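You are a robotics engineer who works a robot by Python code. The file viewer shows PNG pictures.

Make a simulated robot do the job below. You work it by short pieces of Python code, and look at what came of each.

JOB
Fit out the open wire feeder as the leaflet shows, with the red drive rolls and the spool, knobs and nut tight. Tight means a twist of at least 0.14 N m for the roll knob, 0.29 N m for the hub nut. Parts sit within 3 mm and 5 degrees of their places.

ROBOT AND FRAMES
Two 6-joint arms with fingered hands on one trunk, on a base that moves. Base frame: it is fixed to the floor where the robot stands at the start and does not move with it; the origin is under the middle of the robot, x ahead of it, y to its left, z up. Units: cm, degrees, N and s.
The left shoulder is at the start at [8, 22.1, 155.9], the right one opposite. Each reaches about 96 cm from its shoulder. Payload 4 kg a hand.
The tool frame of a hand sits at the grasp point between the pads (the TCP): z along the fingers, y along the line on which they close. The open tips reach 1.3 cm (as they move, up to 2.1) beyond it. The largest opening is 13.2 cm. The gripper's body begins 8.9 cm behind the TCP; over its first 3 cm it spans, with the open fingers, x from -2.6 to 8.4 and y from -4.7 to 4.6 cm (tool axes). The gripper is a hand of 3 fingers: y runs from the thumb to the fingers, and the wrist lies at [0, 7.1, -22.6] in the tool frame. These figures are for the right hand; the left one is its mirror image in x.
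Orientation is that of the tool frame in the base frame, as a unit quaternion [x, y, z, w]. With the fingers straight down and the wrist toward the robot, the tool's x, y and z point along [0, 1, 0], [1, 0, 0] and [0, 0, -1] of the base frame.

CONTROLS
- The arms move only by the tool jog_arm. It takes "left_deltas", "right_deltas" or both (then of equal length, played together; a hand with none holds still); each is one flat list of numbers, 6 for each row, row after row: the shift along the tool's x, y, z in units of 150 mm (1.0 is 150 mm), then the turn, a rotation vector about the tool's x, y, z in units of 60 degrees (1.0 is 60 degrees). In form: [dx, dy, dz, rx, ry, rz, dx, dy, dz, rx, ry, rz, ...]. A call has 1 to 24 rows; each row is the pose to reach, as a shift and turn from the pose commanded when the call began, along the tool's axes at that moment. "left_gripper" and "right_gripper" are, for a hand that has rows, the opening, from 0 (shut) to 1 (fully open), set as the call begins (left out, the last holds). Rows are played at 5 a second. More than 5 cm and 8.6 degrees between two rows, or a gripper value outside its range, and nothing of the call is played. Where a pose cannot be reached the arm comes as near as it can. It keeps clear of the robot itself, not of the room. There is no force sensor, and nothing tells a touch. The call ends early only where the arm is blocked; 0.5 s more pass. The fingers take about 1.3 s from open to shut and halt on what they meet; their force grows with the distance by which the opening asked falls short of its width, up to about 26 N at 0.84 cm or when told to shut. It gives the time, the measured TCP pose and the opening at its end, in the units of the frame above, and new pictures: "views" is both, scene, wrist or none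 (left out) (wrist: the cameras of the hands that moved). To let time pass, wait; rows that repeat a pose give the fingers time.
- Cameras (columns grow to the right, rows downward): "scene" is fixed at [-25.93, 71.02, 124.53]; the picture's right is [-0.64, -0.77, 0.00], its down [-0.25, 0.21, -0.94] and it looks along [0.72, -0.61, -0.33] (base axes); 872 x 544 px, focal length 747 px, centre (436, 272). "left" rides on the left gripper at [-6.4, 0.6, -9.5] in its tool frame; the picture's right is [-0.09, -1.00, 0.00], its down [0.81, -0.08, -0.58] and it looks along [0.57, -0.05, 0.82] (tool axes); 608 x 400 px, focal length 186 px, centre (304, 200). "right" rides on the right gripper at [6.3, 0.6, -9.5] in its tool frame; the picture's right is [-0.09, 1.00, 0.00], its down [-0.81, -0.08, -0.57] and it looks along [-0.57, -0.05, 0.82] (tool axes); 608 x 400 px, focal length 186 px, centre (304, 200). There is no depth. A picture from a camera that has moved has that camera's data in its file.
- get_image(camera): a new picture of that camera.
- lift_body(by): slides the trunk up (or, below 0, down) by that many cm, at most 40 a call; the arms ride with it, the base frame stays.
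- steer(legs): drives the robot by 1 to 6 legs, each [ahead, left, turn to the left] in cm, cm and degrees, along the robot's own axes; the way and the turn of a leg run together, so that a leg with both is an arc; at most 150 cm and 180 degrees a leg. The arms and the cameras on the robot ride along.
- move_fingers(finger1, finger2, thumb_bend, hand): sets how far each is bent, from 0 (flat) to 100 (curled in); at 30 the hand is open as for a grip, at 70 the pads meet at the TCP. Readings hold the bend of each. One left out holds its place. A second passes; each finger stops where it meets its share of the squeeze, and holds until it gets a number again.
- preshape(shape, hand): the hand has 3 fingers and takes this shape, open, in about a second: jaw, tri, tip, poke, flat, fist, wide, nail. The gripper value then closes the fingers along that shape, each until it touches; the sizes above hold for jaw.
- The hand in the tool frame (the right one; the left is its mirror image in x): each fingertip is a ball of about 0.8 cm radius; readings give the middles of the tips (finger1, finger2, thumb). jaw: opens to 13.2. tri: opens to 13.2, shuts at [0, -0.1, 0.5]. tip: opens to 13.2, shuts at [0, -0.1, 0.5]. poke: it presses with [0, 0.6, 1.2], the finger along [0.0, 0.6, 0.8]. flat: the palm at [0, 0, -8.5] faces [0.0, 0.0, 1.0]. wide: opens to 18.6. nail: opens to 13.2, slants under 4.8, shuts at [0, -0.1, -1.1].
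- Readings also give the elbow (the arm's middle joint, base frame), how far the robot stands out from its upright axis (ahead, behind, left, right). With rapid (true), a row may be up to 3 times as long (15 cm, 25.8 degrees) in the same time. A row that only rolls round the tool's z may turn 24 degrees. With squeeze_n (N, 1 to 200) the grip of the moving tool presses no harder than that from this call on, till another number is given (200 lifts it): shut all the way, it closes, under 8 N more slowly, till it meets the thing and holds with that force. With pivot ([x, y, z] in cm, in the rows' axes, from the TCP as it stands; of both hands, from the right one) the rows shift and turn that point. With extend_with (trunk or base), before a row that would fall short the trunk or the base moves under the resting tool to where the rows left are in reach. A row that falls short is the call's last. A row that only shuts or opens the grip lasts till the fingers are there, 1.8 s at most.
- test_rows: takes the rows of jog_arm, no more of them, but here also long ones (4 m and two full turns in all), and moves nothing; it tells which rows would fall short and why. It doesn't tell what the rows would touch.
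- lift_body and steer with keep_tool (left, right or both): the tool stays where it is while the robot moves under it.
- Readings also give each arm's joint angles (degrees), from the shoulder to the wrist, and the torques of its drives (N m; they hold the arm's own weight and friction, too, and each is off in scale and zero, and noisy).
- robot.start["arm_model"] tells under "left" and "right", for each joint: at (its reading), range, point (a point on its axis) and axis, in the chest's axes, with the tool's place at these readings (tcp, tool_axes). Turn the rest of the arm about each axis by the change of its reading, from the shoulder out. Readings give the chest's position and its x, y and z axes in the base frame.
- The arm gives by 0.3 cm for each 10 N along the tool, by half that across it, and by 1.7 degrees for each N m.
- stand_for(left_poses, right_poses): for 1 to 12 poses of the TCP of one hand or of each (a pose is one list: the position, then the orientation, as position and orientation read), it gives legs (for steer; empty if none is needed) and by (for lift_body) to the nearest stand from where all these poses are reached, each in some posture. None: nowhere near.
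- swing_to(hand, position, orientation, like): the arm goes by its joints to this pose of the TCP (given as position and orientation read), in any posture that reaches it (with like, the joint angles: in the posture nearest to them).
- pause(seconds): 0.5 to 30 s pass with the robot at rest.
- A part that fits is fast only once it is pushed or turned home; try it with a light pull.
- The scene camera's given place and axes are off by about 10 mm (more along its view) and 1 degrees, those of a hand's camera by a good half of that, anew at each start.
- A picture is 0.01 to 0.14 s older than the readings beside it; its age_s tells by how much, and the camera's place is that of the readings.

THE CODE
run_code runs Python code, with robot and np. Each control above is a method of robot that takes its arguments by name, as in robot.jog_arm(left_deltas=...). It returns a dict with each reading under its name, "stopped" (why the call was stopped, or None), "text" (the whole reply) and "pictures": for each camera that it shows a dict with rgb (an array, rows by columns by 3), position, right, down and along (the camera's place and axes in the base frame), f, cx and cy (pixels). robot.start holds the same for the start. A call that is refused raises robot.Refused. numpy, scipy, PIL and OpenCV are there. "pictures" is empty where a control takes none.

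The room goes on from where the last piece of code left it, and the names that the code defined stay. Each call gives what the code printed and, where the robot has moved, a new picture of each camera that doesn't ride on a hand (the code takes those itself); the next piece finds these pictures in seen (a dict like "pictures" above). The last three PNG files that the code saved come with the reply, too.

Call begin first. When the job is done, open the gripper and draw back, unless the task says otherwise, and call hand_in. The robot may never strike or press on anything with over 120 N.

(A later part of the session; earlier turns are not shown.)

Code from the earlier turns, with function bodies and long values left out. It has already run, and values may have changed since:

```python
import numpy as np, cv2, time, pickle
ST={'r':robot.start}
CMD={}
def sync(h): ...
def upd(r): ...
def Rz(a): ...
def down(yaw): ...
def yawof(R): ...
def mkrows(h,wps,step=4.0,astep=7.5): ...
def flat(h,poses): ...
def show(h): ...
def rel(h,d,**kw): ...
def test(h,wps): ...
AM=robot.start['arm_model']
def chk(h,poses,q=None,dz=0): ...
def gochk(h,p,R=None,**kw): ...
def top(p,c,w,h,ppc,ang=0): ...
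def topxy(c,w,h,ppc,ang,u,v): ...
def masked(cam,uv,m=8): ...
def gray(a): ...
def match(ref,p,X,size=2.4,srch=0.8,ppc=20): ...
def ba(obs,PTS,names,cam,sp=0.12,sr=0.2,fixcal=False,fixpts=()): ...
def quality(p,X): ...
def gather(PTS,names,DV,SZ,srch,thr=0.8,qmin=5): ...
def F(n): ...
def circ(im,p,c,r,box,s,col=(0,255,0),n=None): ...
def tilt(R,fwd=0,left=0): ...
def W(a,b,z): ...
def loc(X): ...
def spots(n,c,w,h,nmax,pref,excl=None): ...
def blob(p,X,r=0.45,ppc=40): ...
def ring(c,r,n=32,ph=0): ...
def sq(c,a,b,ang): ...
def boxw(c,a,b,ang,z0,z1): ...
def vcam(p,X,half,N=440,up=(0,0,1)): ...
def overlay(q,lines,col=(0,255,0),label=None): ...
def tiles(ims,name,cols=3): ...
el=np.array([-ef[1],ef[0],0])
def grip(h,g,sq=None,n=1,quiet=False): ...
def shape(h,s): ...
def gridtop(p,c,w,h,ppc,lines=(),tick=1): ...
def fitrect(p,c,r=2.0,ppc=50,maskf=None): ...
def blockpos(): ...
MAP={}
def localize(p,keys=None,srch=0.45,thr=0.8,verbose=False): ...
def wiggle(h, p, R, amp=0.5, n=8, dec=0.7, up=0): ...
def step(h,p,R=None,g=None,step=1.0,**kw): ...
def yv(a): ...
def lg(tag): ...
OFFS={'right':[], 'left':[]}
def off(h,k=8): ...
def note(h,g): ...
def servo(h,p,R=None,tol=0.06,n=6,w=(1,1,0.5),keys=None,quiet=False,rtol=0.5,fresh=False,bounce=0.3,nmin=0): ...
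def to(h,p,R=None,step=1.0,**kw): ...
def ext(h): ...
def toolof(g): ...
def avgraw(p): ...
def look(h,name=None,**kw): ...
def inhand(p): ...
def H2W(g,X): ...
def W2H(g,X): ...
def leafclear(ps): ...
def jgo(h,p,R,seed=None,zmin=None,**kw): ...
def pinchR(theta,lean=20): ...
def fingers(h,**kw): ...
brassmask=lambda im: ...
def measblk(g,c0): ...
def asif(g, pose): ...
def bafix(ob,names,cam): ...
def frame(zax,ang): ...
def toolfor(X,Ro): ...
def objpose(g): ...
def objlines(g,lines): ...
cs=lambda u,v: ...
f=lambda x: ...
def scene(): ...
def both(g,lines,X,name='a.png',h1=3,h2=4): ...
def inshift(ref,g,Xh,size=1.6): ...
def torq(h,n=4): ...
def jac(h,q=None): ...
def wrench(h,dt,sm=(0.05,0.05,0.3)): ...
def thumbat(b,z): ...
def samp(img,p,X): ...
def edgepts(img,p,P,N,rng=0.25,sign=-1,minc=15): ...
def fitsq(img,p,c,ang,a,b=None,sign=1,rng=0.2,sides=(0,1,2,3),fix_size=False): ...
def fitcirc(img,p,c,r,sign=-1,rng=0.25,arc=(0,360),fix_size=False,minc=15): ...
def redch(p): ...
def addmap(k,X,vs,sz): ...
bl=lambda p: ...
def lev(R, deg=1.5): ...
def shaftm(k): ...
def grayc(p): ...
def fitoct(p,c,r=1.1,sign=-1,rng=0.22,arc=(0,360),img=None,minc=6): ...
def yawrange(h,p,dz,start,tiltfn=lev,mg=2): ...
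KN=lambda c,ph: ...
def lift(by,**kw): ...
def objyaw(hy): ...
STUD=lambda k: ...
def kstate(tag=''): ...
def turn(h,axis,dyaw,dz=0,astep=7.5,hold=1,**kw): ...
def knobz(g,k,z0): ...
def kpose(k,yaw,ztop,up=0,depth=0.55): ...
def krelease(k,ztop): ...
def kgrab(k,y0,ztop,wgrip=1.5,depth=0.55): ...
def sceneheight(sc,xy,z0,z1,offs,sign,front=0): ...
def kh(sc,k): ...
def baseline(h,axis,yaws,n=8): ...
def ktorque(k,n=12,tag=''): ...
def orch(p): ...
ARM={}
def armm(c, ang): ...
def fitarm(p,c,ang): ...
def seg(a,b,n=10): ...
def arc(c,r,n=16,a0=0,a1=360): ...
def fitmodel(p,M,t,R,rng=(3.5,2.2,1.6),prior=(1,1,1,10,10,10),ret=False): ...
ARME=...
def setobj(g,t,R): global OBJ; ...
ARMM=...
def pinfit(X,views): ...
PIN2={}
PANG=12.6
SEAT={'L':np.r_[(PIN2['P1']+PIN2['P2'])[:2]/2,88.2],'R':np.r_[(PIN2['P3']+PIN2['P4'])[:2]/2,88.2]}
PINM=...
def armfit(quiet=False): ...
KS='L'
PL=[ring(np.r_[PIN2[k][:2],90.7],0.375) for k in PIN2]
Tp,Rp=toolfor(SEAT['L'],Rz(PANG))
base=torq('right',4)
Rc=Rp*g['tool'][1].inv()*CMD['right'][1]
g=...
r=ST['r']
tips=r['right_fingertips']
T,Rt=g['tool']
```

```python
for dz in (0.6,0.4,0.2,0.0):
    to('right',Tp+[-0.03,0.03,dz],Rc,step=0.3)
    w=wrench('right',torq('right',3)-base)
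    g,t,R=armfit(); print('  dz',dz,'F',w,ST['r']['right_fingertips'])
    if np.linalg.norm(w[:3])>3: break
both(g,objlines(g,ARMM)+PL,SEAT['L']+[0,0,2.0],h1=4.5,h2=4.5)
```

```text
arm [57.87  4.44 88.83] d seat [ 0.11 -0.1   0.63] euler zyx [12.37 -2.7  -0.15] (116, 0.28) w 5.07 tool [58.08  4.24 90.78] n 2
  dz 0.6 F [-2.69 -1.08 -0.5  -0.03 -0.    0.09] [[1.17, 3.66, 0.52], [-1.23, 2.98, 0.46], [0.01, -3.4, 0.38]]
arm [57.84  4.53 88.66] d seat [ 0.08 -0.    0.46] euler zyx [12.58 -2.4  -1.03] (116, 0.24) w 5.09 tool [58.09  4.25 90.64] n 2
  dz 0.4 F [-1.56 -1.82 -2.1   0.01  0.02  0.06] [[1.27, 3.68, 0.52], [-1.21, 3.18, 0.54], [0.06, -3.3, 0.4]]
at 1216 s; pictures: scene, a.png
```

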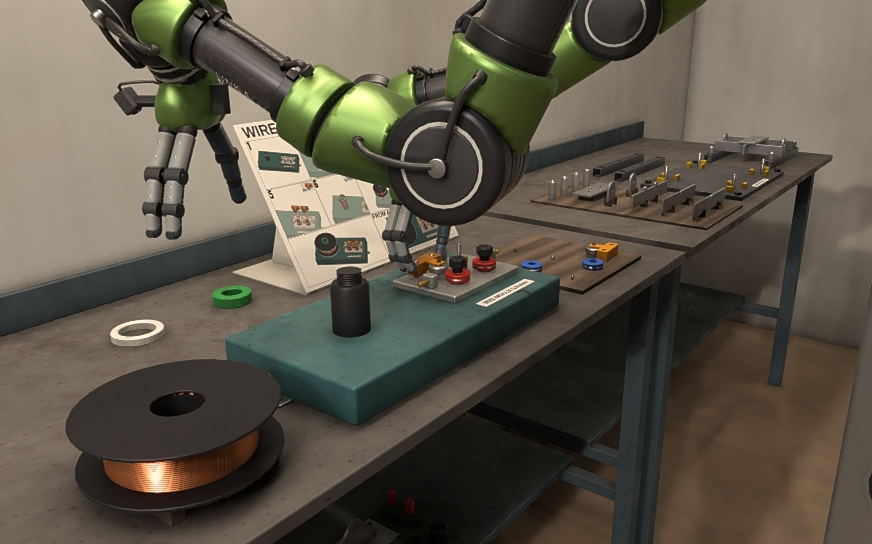

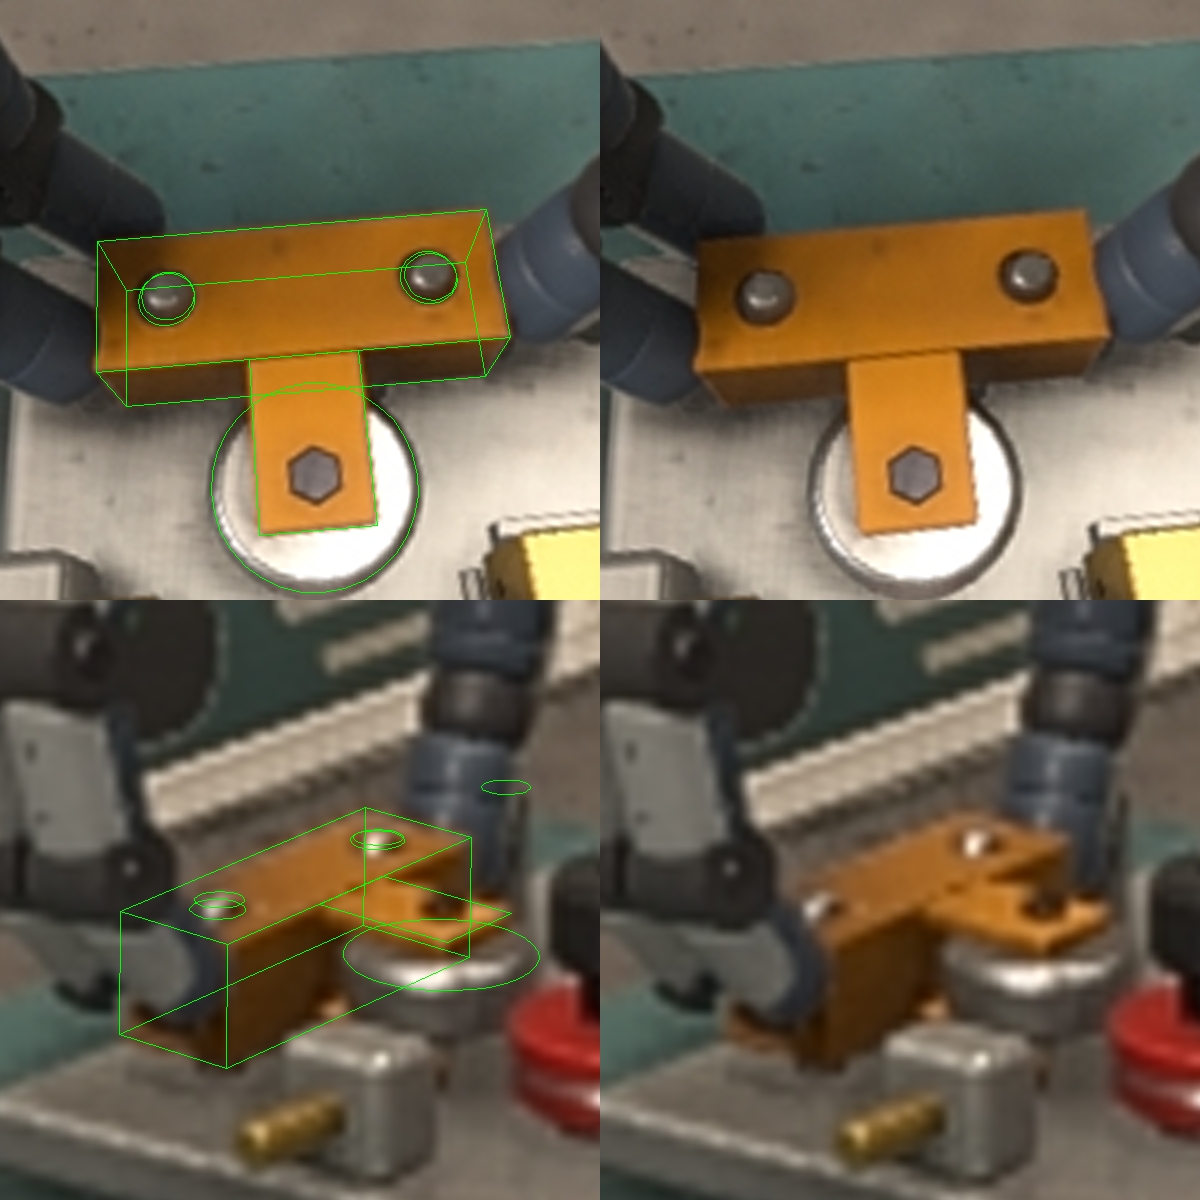

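```python
b=ST['r']['right_bend']; print(b)
bb=b if not isinstance(b,dict) else [b['finger1'],b['finger2'],b.get('thumb',b.get('thumb_bend'))]
fingers('right',finger1=bb[0]-5,finger2=bb[1]-7)
g=look('right')
t,R,inf=fitmodel(g,ARME,SEAT['L']+[0,0,0.25],Rz(PANG)); print(t-SEAT['L'],R.as_euler('zyx',degrees=True),inf, wrench('right',torq('right',3)-base))
both(g,[t+R.apply(L) for L in ARMM]+PL,SEAT['L']+[0,0,2.0],h1=4.5,h2=4.5)
```

```text
[52.0, 55.0, 55.0]
w 6.51 bend [47.0, 48.0, 55.0] tips [[1.17, 4.56, 0.51], [-1.2, 4.49, 0.52], [0.01, -3.32, 0.27]]
[0.1  0.06 0.48] [12.37 -3.55 -0.7 ] (116, 0.25) [-1.22  0.08 -1.42  0.01  0.01 -0.02]
at 1219 s; pictures: scene, a.png
```

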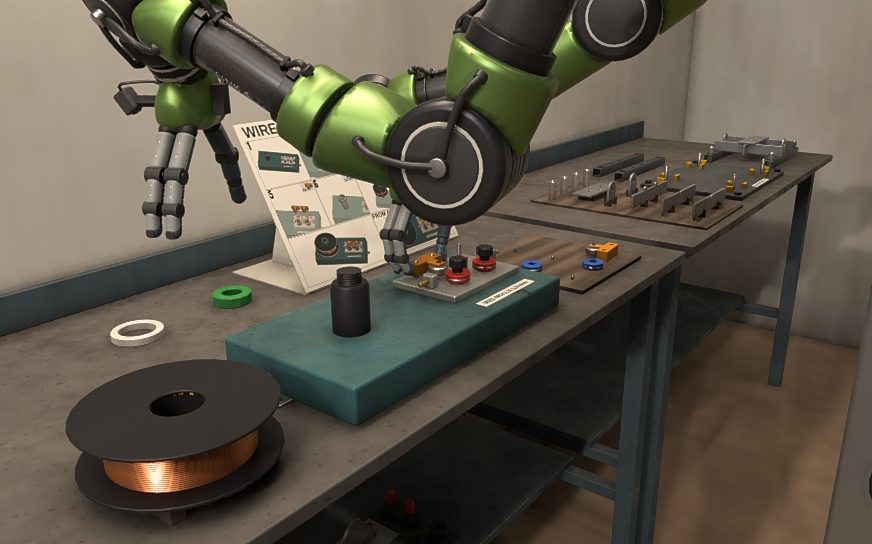

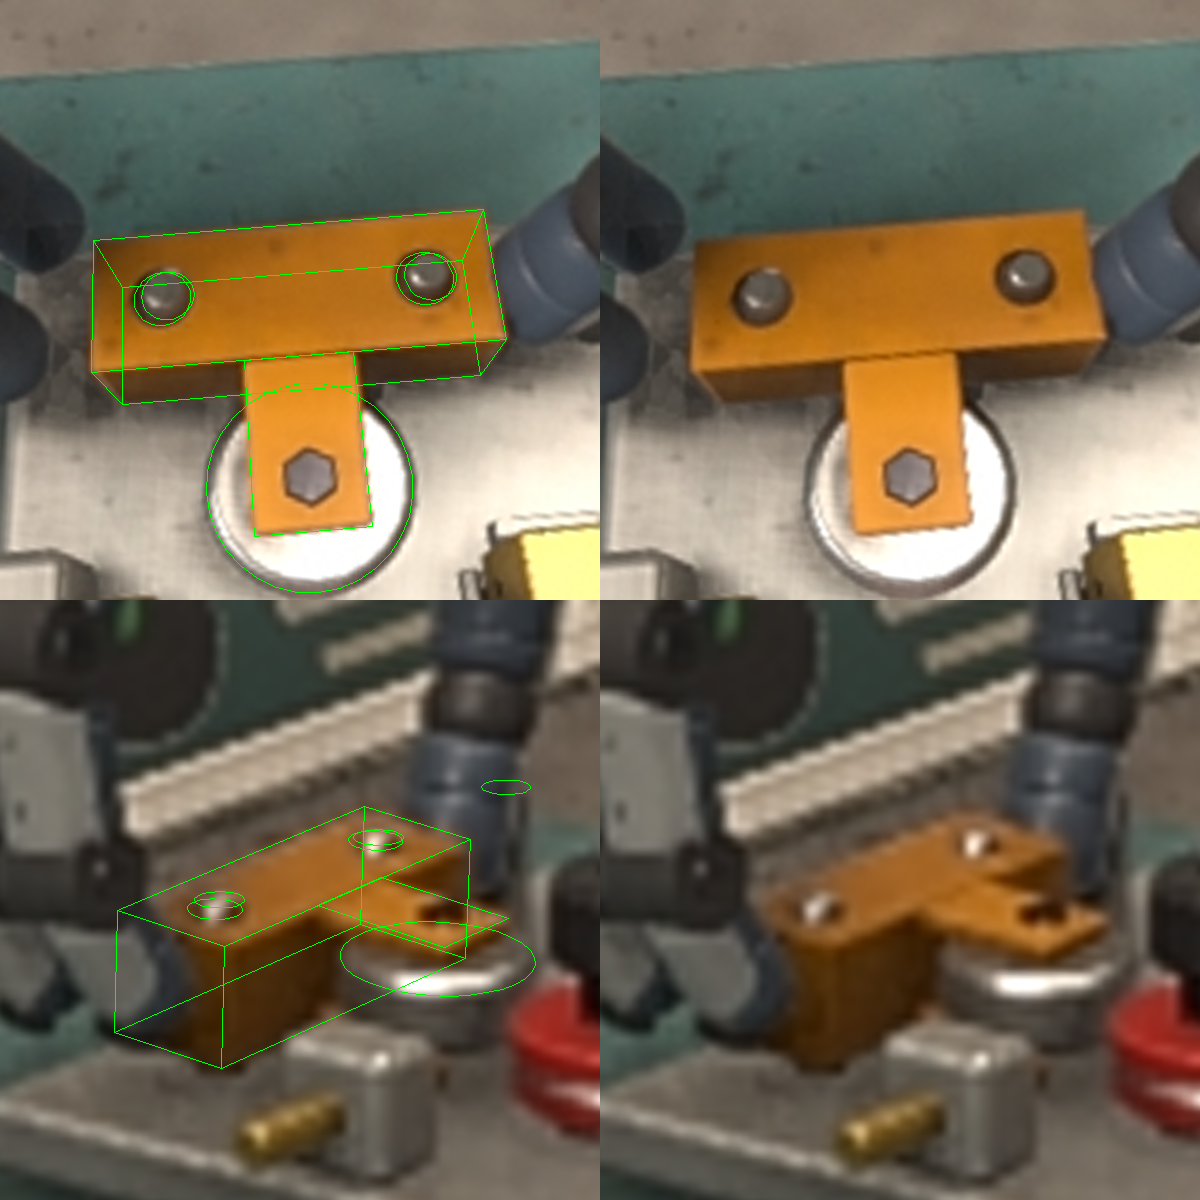

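```python
rel('right',np.array([0,0,0.35])-0.12*el,step=0.3,quiet=True)
fingers('right',thumb_bend=54)
g=look('right'); t,R,inf=fitmodel(g,ARME,SEAT['L']+[0,0,0.3],Rz(PANG)); print(t-SEAT['L'],R.as_euler('zyx',degrees=True),inf)
rel('right',np.array([0,0,0.7])-0.15*el,step=0.3,quiet=True)
g=look('right'); t,R,inf=fitmodel(g,ARME,SEAT['L']+[0,0,0.3],Rz(PANG)); print(t-SEAT['L'],R.as_euler('zyx',degrees=True),inf)
rel('right',np.array([0,0,1.0]),step=0.5,quiet=True)
g=look('right'); t,R,inf=fitmodel(g,ARME,SEAT['L']+[0,0,0.2],Rz(PANG)); print(t-SEAT['L'],R.as_euler('zyx',degrees=True),inf)
both(g,[t+R.apply(L) for L in ARMM]+PL,SEAT['L']+[0,0,2.0],h1=4.5,h2=4.5)
```

```text
w 6.75 bend [47.0, 48.0, 54.0] tips [[1.18, 4.58, 0.65], [-1.14, 4.45, 0.52], [0.02, -3.55, 0.39]]
[ 0.07  0.06 -0.07] [13.31 -0.36  0.8 ] (116, 0.25)
[ 0.04 -0.04  0.08] [12.58 -0.86 -2.04] (116, 0.24)
[ 0.07 -0.    0.04] [12.73 -0.93 -1.92] (116, 0.25)
at 1224 s; pictures: scene, a.png
```

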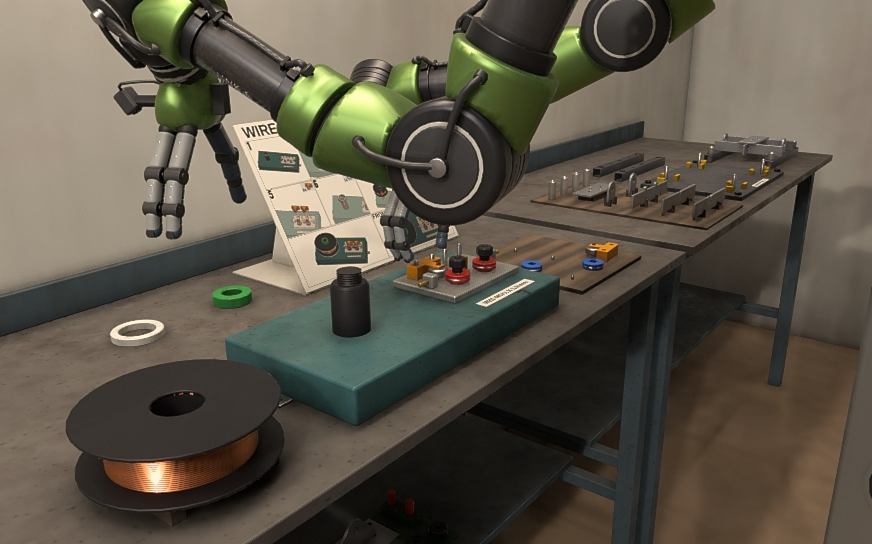

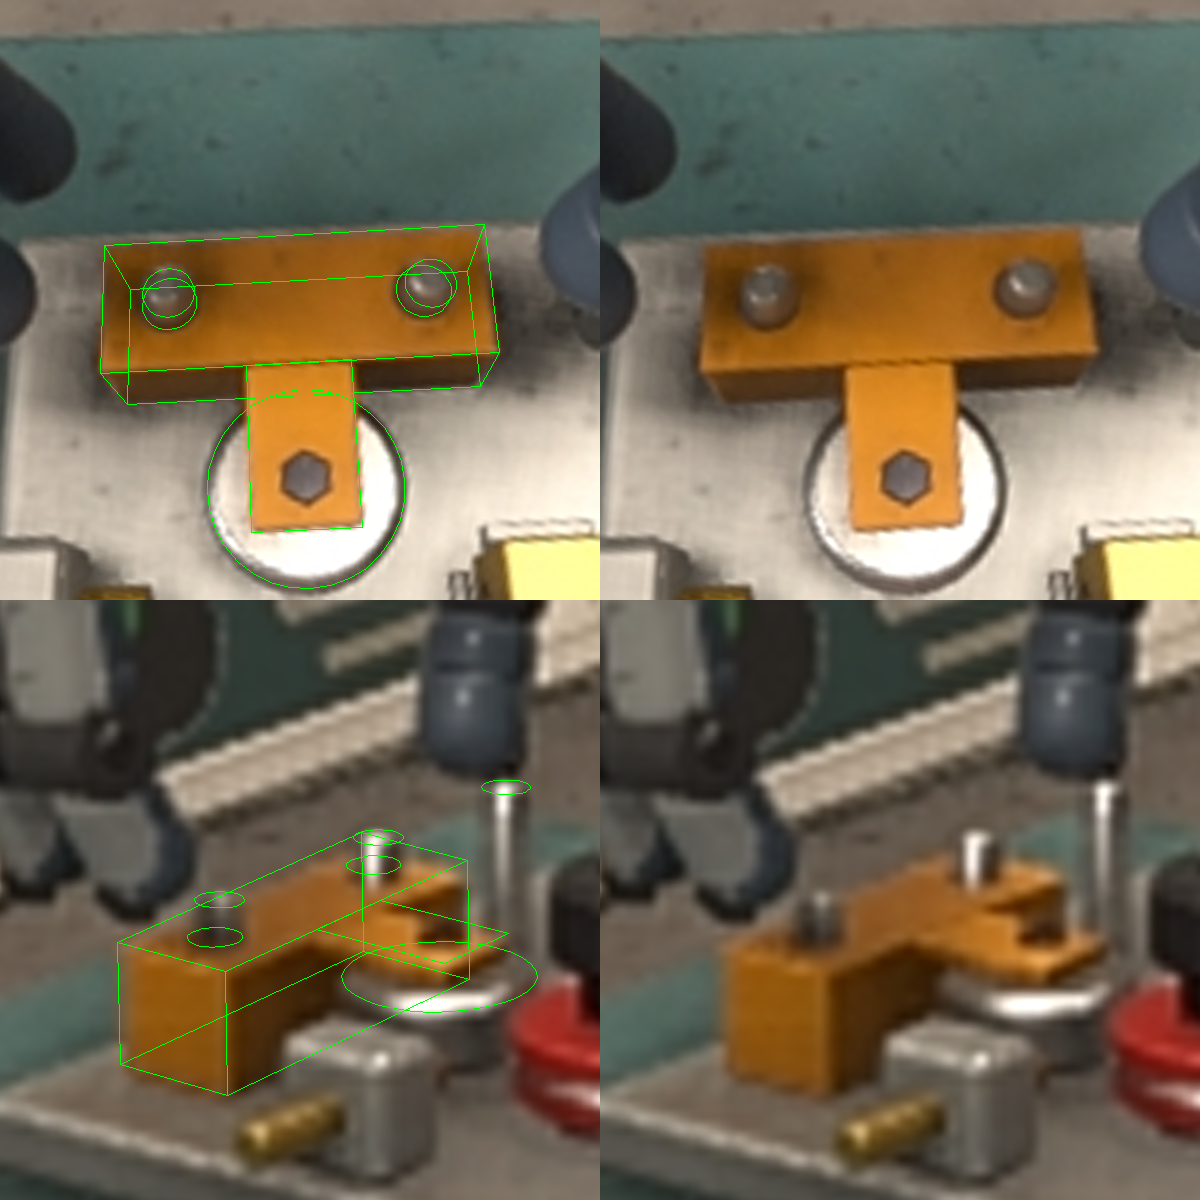

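```python
def thumbpress(h,X,zs,lim=8,R=None):
    tip=np.array(ST['r'][h+'_fingertips'][2]); Rr=CMD[h][1] if R is None else R
    P=np.array(X,float)+[0,0,0.75]-Rr.apply(tip)
    to(h,[P[0],P[1],max(CMD[h][0][2]+off(h)[2],P[2]+1.5)],Rr,step=1.5)
    to(h,P+[0,0,0.6],Rr,step=0.5); g=look(h); note(h,g); print('tool err',g['tool'][0]-P,g['n'])
    b=torq(h,4)
    for dz in zs:
        to(h,P+[0,0,dz],Rr,step=0.2); w=wrench(h,torq(h,3)-b); print('  dz',dz,'F',w,ST['r'][h+'_fingertips'][2])
        if w[2]<-lim: break
    to(h,P+[0,0,1.8],Rr,step=0.6)
rel('right',[0,0,0.6],step=0.6,quiet=True)
thumbpress('right',SEAT['L']+[0,0,1.95],(0.2,0,-0.15,-0.3,-0.45,-0.6))
g=look('right'); t,R,inf=fitmodel(g,ARME,SEAT['L'],Rz(PANG)); print(t-SEAT['L'],R.as_euler('zyx',degrees=True),inf)
both(g,[t+R.apply(L) for L in ARMM]+PL,SEAT['L']+[0,0,2.0],h1=4.5,h2=4.5)
print(ARM, MAP.keys())
```

```text
tool err [ 0.05 -0.09  0.41] 5
  dz 0.2 F [-0.16 -0.34 -2.54  0.01  0.01  0.02] [0.04, -3.68, 0.25]
  dz 0 F [-0.21  0.32 -2.94 -0.01 -0.01  0.05] [-0.04, -3.54, 0.43]
  dz -0.15 F [-0.07  0.37 -5.24  0.02  0.02  0.02] [0.02, -3.69, 0.36]
  dz -0.3 F [ 0.1   1.88 -5.05 -0.   -0.    0.15] [0.03, -4.29, 0.05]
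  dz -0.45 F [ 1.04 -1.89 -6.2   0.04  0.04 -0.  ] [-0.03, -4.48, 0.34]
  dz -0.6 F [ 0.91 -1.25 -8.16  0.07  0.07  0.  ] [-0.03, -4.48, 0.34]
[ 0.06  0.08 -0.09] [13.27 -0.89 -0.85] (112, 0.26)
{'A': (array([ 65.14, -26.59,  84.77]), np.float64(-35.763348443507724)), 'B': (array([ 55.14, -36.52,  84.76]), np.float64(-72.07506181477642))} dict_keys(['labBR', 'plFL', 'plFR', 'plNR', 'plNL', 'B1', 'labBL', 'txt1', 'txt2', 'st1', 'st2', 'fb4', 'blue1', 'blue2'])
at 1245 s; pictures: scene, a.png
```

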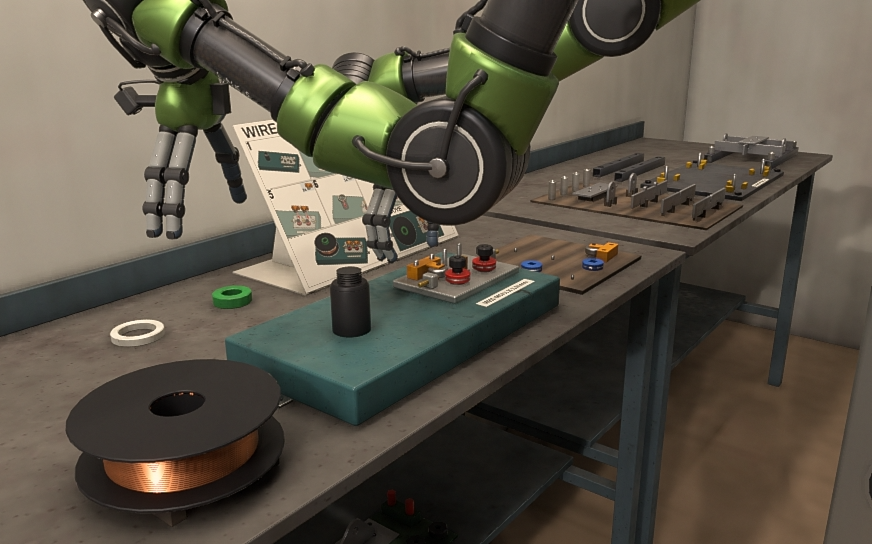

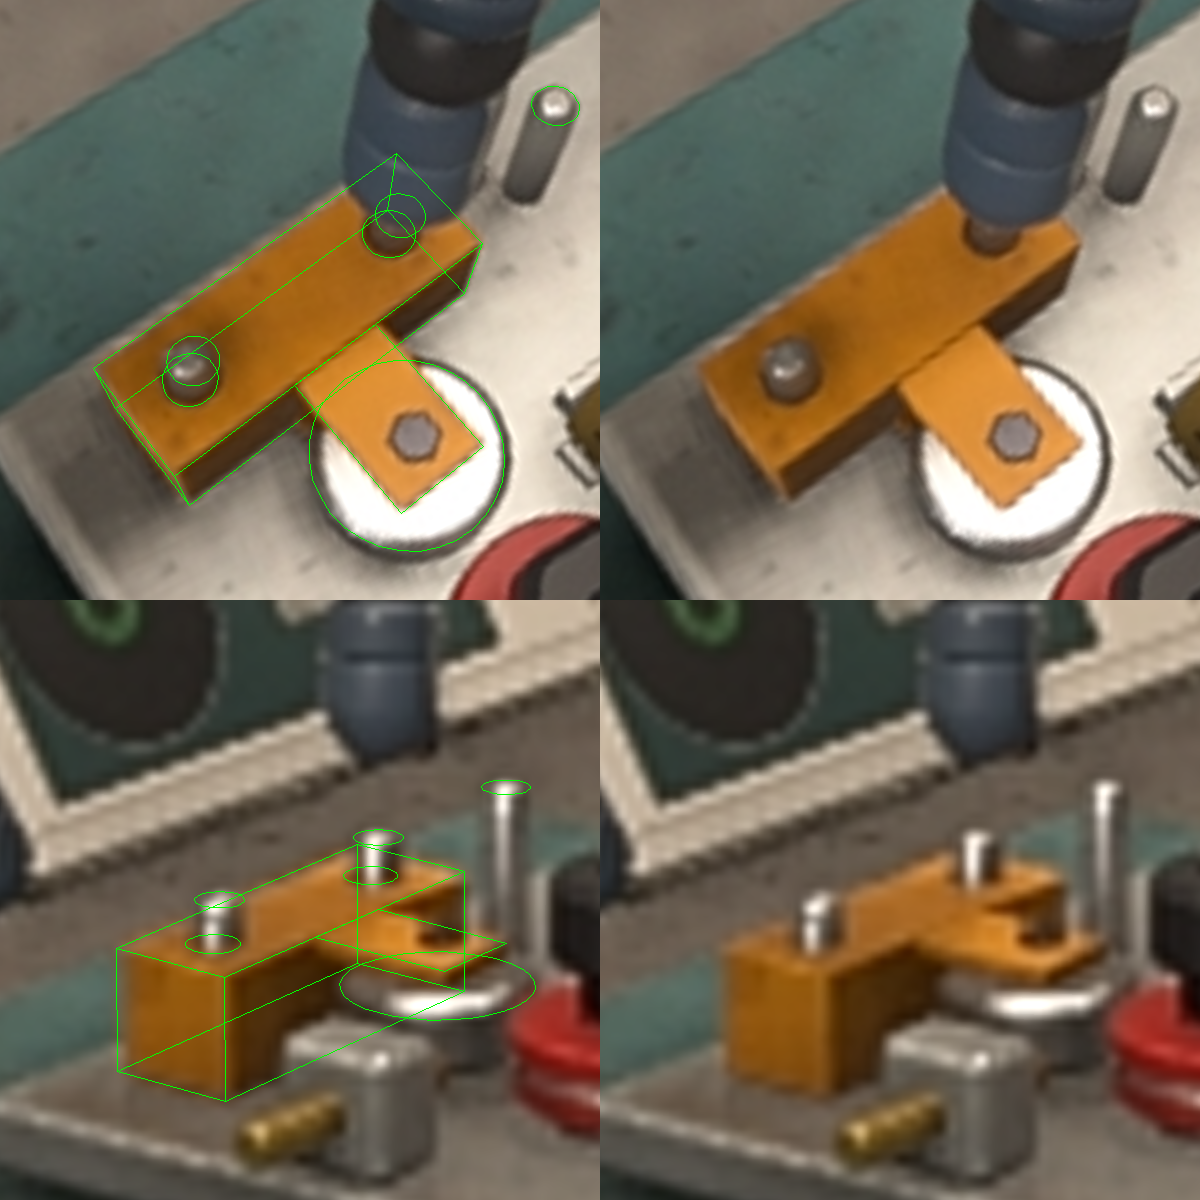

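```python
h='right'
rel(h,[0,0,6],step=2,quiet=True)
grip(h,7.0/13.2,sq=200,quiet=True)
cB,aB=ARM['B']; yB=aB+180
RB=lev(down(yB),1.0)
gochk(h,[57,-15,99],RB); gochk(h,[cB[0],cB[1],92],RB)
OFFS[h]=[]
g=look(h,'B_over'); note(h,g); print(g['n'],g['tool'][0],off(h))
to(h,[cB[0],cB[1],87.5],RB,step=1.5)
g=look(h,'B_over2'); note(h,g); print(g['n'],g['tool'][0],off(h))
t,R,inf=fitmodel(g,ARME,cB-[0,0,1.95],Rz(yB+90)); print(t,R.as_euler('zyx',degrees=True),inf)
both(g,[t+R.apply(L) for L in ARMM],cB,h1=5,h2=5)
```

```text
right t 1248.2 pos [57.27  7.05 99.48] yaw 97.6 err [ 0.27 22.05  0.48] rot [ -2.01   6.36 -10.27] w 6.96 q [-35.5, 41.8, 0.0, 52.4, -35.1, -115.4, -73.8]
right t 1248.8 pos [57.2   6.19 99.  ] yaw 97.6 err [ 2.06 42.71  7.  ] rot [ -2.01   6.36 -10.27] w 6.96 q [-35.0, 40.4, 0.0, 54.2, -35.5, -115.5, -74.6]
7 [57.06  6.16 99.08] [ 1.92 42.68  7.08]
7 [56.83  4.25 98.48] [ 2.76 63.07 12.57]
[ 55.11 -35.7   83.48] [-158.53   -3.87   -3.21] (83, 0.6)
at 1251 s; pictures: scene, a.png
```

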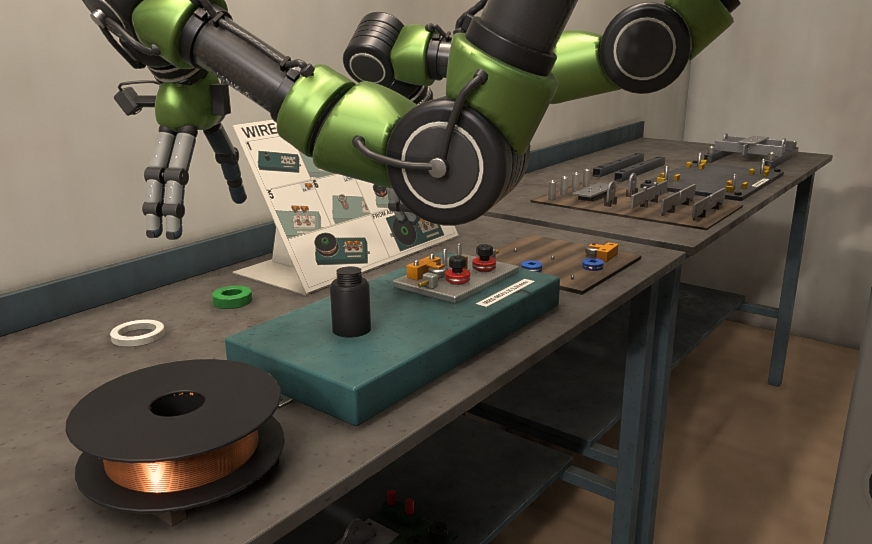

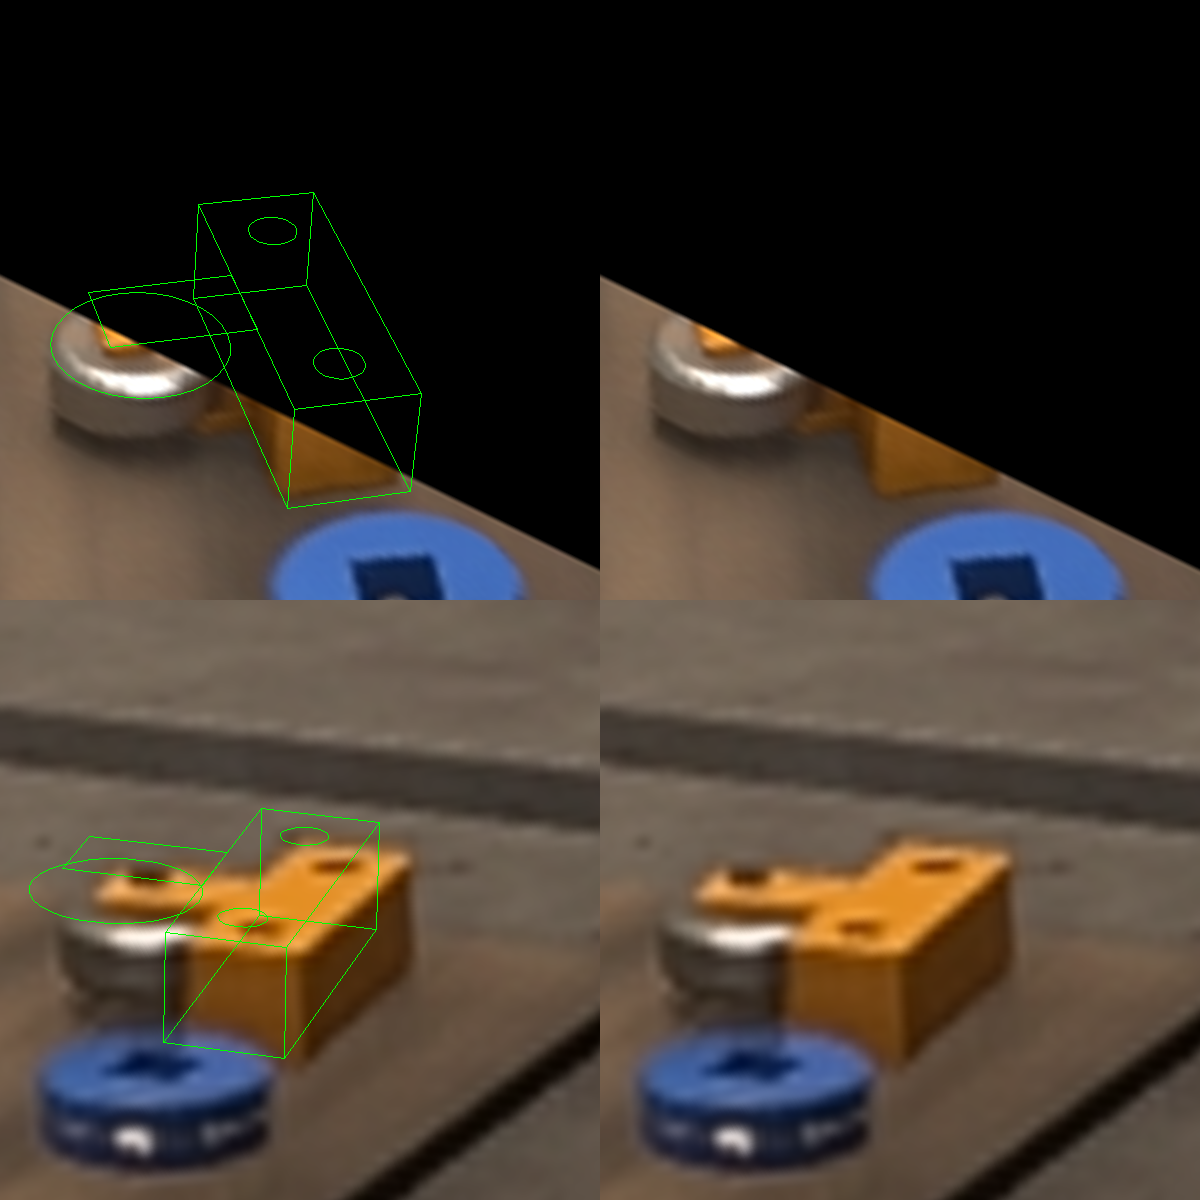

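```python
print(ST['r']['text'][:2500]); sync('right'); OFFS['right']=[]; show('right'); show('left')
```

```text
t: 1250.5
left_position: [52.31, 39.92, 105.28]
left_orientation: [-0.298, 0.954, -0.003, 0.001]
left_gripper_width: 13.17
left_shape: jaw
left_bend: [30.0, 30.0, 30.0]
left_fingertips: [[-1.14, 7.41, 0.47], [1.23, 7.43, 0.42], [-0.06, -7.5, 0.4]]
left_joint angles: [30.5, 17.2, 0.0, 102.8, 43.3, -109.7, 113.1]
left_joint torques: [-1.9, 14.45, -1.72, 11.59, 0.64, 0.02, 0.36]
left_elbow: [20.67, 29.3, 114.13]
right_position: [56.88, 4.37, 98.47]
right_orientation: [-0.069, 0.996, -0.001, -0.058]
right_gripper_width: 6.96
right_shape: jaw
right_bend: [49.0, 49.0, 49.0]
right_fingertips: [[1.17, 4.33, 0.5], [-1.2, 4.31, 0.49], [0.07, -4.4, 0.37]]
right_joint angles: [-33.6, 37.6, 0.0, 58.2, -36.4, -115.4, -77.0]
right_joint torques: [0.36, 19.5, -1.32, 6.4, -0.5, -0.05, -0.15]
right_elbow: [29.67, -7.85, 121.45]
right hand out of reach, approached as far as the arm can: row 2 (row 2: joint 5 at its end (1 is at the shoulder); short by 1.5 cm and 0.0 degrees)
right joints allow a turn about the tool's z of: [0.0, -100.0]
trunk travel left (down, up): [-74.1, 9.9]
robot x, y, heading: [-0.22, 0.17, -0.1]
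stands out: [63.9, 29.0, 52.0, 31.8]
chest position: [0.46, 0.31, 148.94]
chest axes: [[1.0, 0.0, -0.0028], [0.0, 1.0, -0.0017], [0.0028, 0.0017, 1.0]]
right t 1250.5 pos [56.88  4.37 98.47] yaw 97.9 err [0. 0. 0.] rot [0. 0. 0.] w 6.96 q [-33.6, 37.6, 0.0, 58.2, -36.4, -115.4, -77.0]
left t 1250.5 pos [ 52.31  39.92 105.28] yaw 124.7 err [-0.04  0.1  -0.19] rot [-0.29 -0.21 -0.31] w 13.17 q [30.5, 17.2, 0.0, 102.8, 43.3, -109.7, 113.1]
at 1251 s; pictures: none, as the robot has not moved
```

```python
src='''
class Short(Exception): pass
def play(h,poses,grip=None,sq=None,chunk=20,**kw):
    r=None
    for i in range(0,len(poses),chunk):
        ps=poses[i:i+chunk]; a={h+'_deltas':flat(h,ps)}
        if i==0:
            if grip is not None: a[h+'_gripper']=float(grip)
            if sq is not None: a['squeeze_n']=sq
        r=upd(robot.jog_arm(**a,**kw))
        bad=[l for l in r['text'].split('\\n') if 'out of reach' in l]
        if r['stopped'] or bad:
            sync(h); raise Short(str(r['stopped'])+' '+' '.join(bad))
        CMD[h]=(np.array(ps[-1][0],float),ps[-1][1])
    return r
'''
open('lib14.py','w').write(src); exec(src)
print([ (np.round(x,0).tolist()) for x in AM['right']['range']])
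h='right'
R1=lev(down(98),1.0)
ps=mkrows(h,[(CMD[h][0]+[0,0,-0.5],R1),([57,-15,97.5],lev(down(103),1.0)),([cB[0],cB[1],92],RB)],3,5)
print(chk(h,ps[1:]), test(h,[(CMD[h][0]+[0,0,-0.5],R1),([57,-15,97.5],lev(down(103),1.0)),([cB[0],cB[1],92],RB)]))
```

```text
[[-107.0, 107.0], [-66.0, 124.0], [0.0, 0.0], [2.0, 147.0], [-164.0, 164.0], [-115.0, 115.0], [-172.0, 172.0]]
(np.float64(0.0), np.float64(2.4), array([  11.,   12.,    0.,   87.,  -34.,  -80., -118.])) every row is in reach
right fingertips at the last pose, as now bent (base frame): [[52.8, -32.8, 91.4], [55.0, -32.0, 91.4], [56.6, -40.7, 91.3]]
at 1251 s; pictures: scene
```

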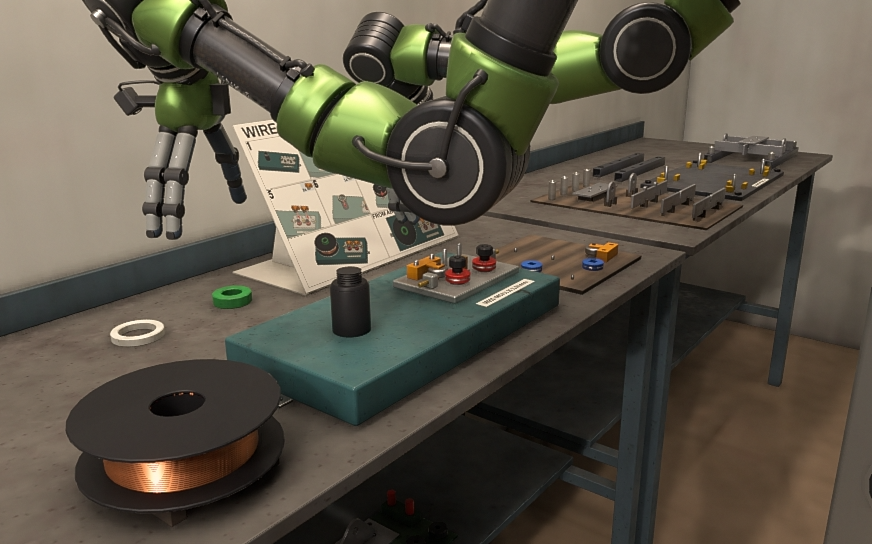

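```python
play(h,ps); show(h)
OFFS[h]=[]
g=look(h,'B_over'); note(h,g); print(g['n'],g['tool'][0],off(h))
assert np.linalg.norm(off(h))<1
to(h,[cB[0],cB[1],87.5],RB,step=1.5)
g=look(h,'B_over2'); note(h,g); print(g['n'],g['tool'][0],off(h))
t,R,inf=fitmodel(g,ARME,cB-[0,0,1.95],Rz(yB+90)); print(t,R.as_euler('zyx',degrees=True),inf)
both(g,[t+R.apply(L) for L in ARMM],cB,h1=5,h2=5)
```

```text
right t 1254.6 pos [ 55.11 -36.45  91.71] yaw 108.1 err [-0.03  0.07 -0.29] rot [0.26 0.11 0.13] w 6.96 q [10.3, 11.3, 0.0, 87.7, -34.0, -80.0, -117.9]
1 [ 55.09 -36.44  91.7 ] [-0.05  0.08 -0.3 ]
1 [ 55.17 -36.41  87.47] [-0.04  0.14 -0.32]
[ 55.49 -36.29  82.64] [-162.31   -6.6     1.95] (115, 0.34)
at 1256 s; pictures: scene, a.png
```

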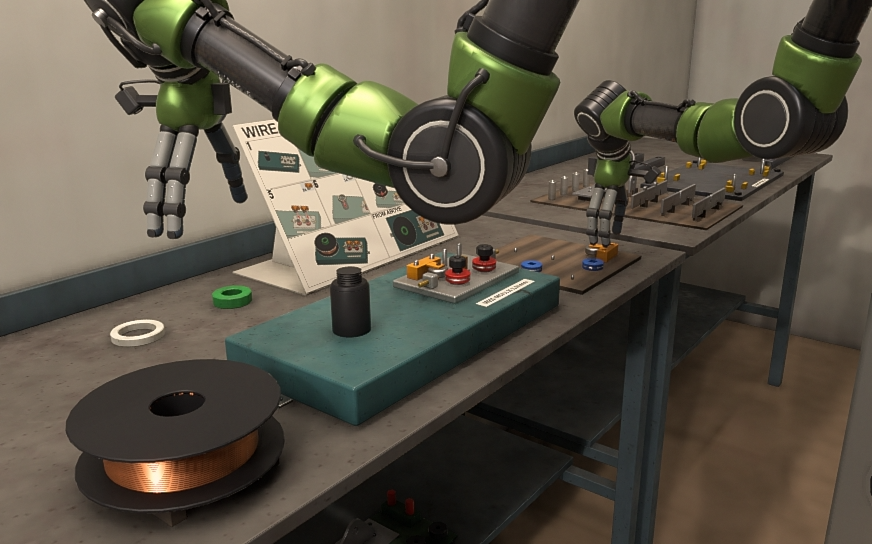

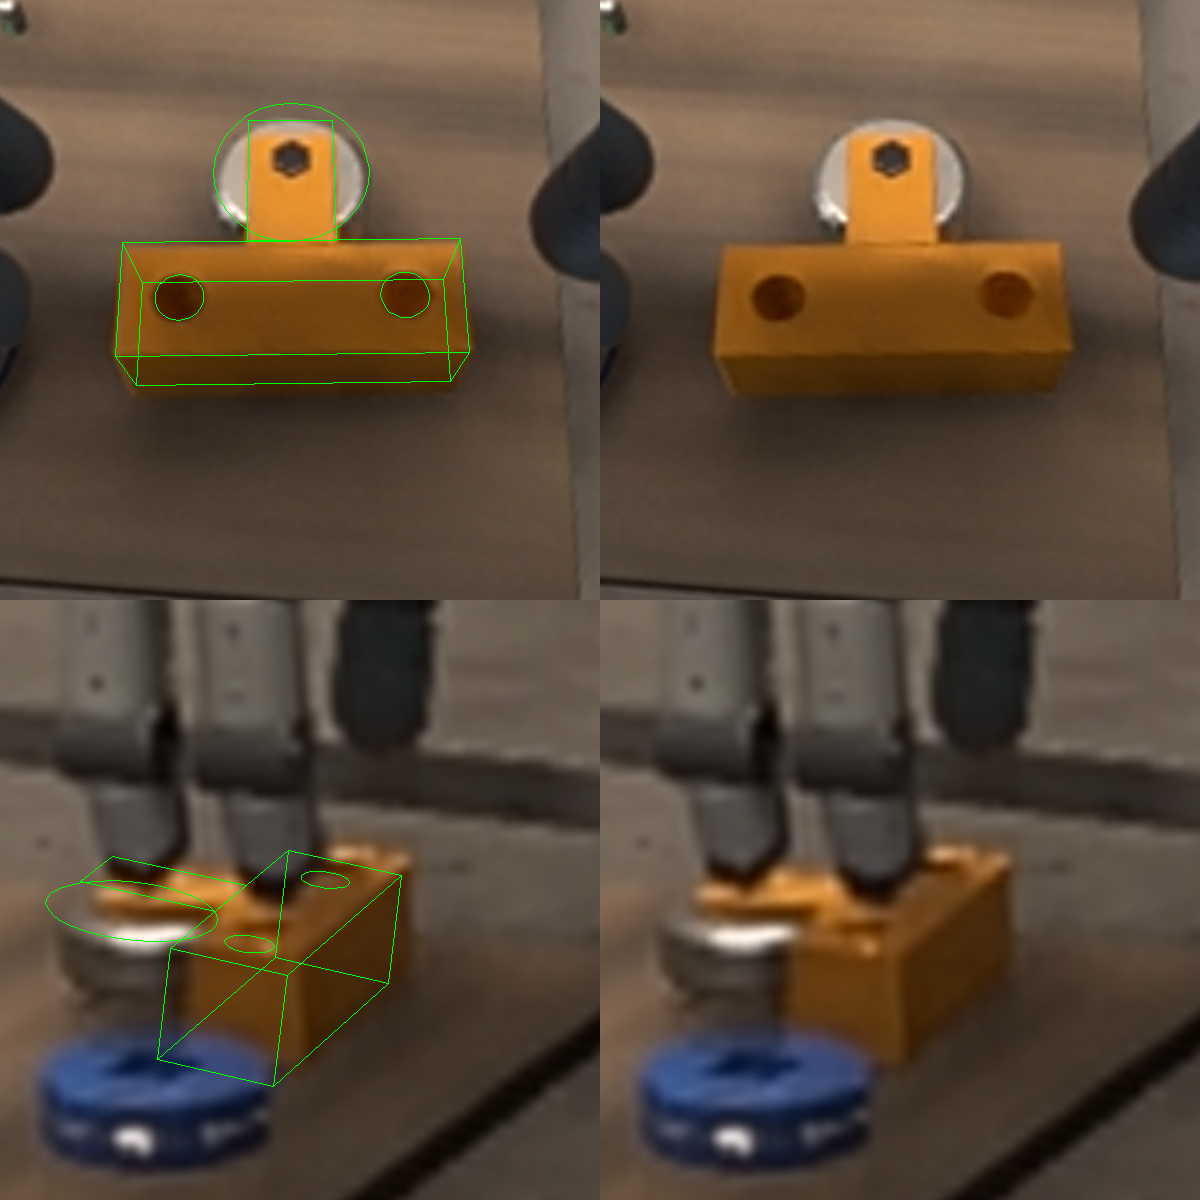

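```python
print(np.unique(ARME[:,2].round(2))); print([np.round(L[:3],2).tolist() for L in ARMM[6:]])
a,b,zt=1.025,2.93,1.95
E=[seg([a,-b,zt],[a,b,zt],12),seg([-a,-b,zt],[a,-b,zt],6),seg([-a,b,zt],[a,b,zt],6),seg([-a,-b,zt],[-a,-0.9,zt],5),seg([-a,0.9,zt],[-a,b,zt],5),
   arc([0,1.91,zt],0.41,14),arc([0,-1.91,zt],0.41,14),seg([a,-b,0],[a,b,0],12),seg([a,b,0],[a,b,zt],4),seg([a,-b,0],[a,-b,zt],4)]
br=ARME[(ARME[:,0]<-1.05)&(ARME[:,2]>1.5)]; print(br[:, :3].min(0),br[:, :3].max(0),len(br))
ARMB=np.vstack(E+[br])
t,R,inf=fitmodel(g,ARMB,cB-[0,0,1.95],Rz(yB+90),prior=(1,1,0.3,0.3,0.3,10)); print(t,R.as_euler('zyx',degrees=True),inf)
t2,R2,inf=fitmodel(g,ARMB,t,R); print(t2,R2.as_euler('zyx',degrees=True),inf)
print(fitarm(g,cB,aB))
both(g,[t+R.apply(L) for L in ARMM],cB,h1=5,h2=5)
```

```text
[0.   1.95]
[[[0.41, 1.91, 1.95], [0.4, 1.99, 1.95], [0.38, 2.07, 1.95]], [[0.41, -1.91, 1.95], [0.4, -1.83, 1.95], [0.38, -1.76, 1.95]], [[-1.02, 0.77, 1.95], [-1.02, -0.77, 1.95], [-3.42, -0.77, 1.95]], [[-1.27, 0.0, 1.35], [-1.3, 0.28, 1.35], [-1.38, 0.55, 1.35]]]
[-3.42 -0.77  1.95] [-1.28  0.77  1.95] 24
[ 55.23 -36.36  82.7 ] [-162.35   -0.33    0.15] (106, 0.2)
[ 55.23 -36.35  82.71] [-162.18   -0.81    0.61] (106, 0.21)
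(array([ 55.17, -36.38,  84.76]), np.float64(-72.16), 3.802)
at 1256 s; pictures: a.png
```

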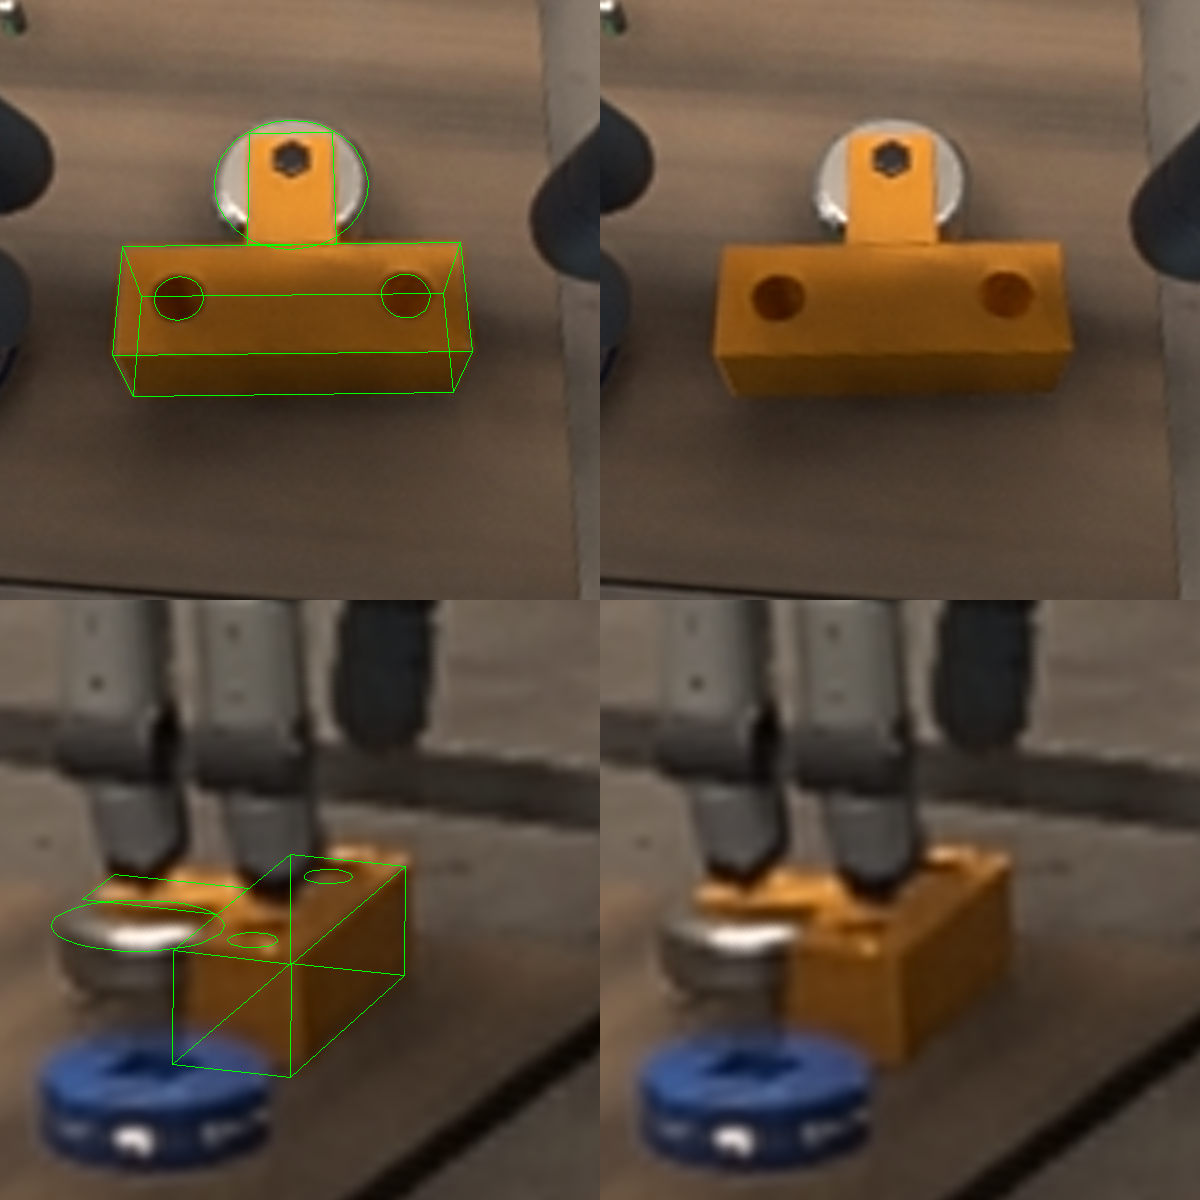

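```python
tB,RBo=t,R
def relfit(M,t0,R0_,prior=(1,1,0.3,0.3,0.3,10)):
    g=look('right'); t,R,inf=fitmodel(g,M,t0,R0_,prior=prior); T,Rt=g['tool']
    return g,t,R,Rt.inv().apply(t-T),inf
grip(h,6.6/13.2,quiet=True)
for dz,st in ((1.2,0.6),(0.3,0.4),(0,0.3),(0,0.3),(0,0.3),(0,0.3)):
    g,tB,RBo,ph,inf=relfit(ARMB,tB,RBo)
    yb=RBo.as_euler('zyx',degrees=True)[0]%360-90
    Rw=lev(down(yb),1.0); want=tB-Rw.apply([0,0.12,1.85+dz]); e=want-g['tool'][0]
    print('in hand',ph,'yaw obj',round(yb,1),'tool',round(yawof(g['tool'][1]),1),'e',e,inf,g['n'])
    if dz==0 and abs(ph[0])<0.05 and np.abs(e).max()<0.12: break
    Rn=Rw*g['tool'][1].inv()*CMD[h][1]
    P=CMD[h][0]+e
    play(h,mkrows(h,[(P+[0,0,0.25],Rn),(P,Rn)],st,4))
both(g,[tB+RBo.apply(L) for L in ARMM],cB,h1=5.5,h2=5)
```

```text
in hand [-0.03 -0.09  4.76] yaw obj 107.6 tool 108.0 e [ 0.1  -0.15 -1.71] (106, 0.2) 1
in hand [0.14 0.26 3.06] yaw obj 107.6 tool 107.4 e [-0.17  0.1  -0.91] (106, 0.24) 1
in hand [0.03 0.2  2.2 ] yaw obj 107.9 tool 107.6 e [-0.05  0.07 -0.35] (106, 0.25) 1
in hand [-0.07  0.09  1.78] yaw obj 107.8 tool 108.0 e [ 0.08 -0.    0.07] (106, 0.2) 1
in hand [-0.02  0.07  1.84] yaw obj 107.8 tool 108.0 e [ 0.04 -0.04  0.01] (106, 0.21) 1
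at 1261 s; pictures: scene, a.png
```

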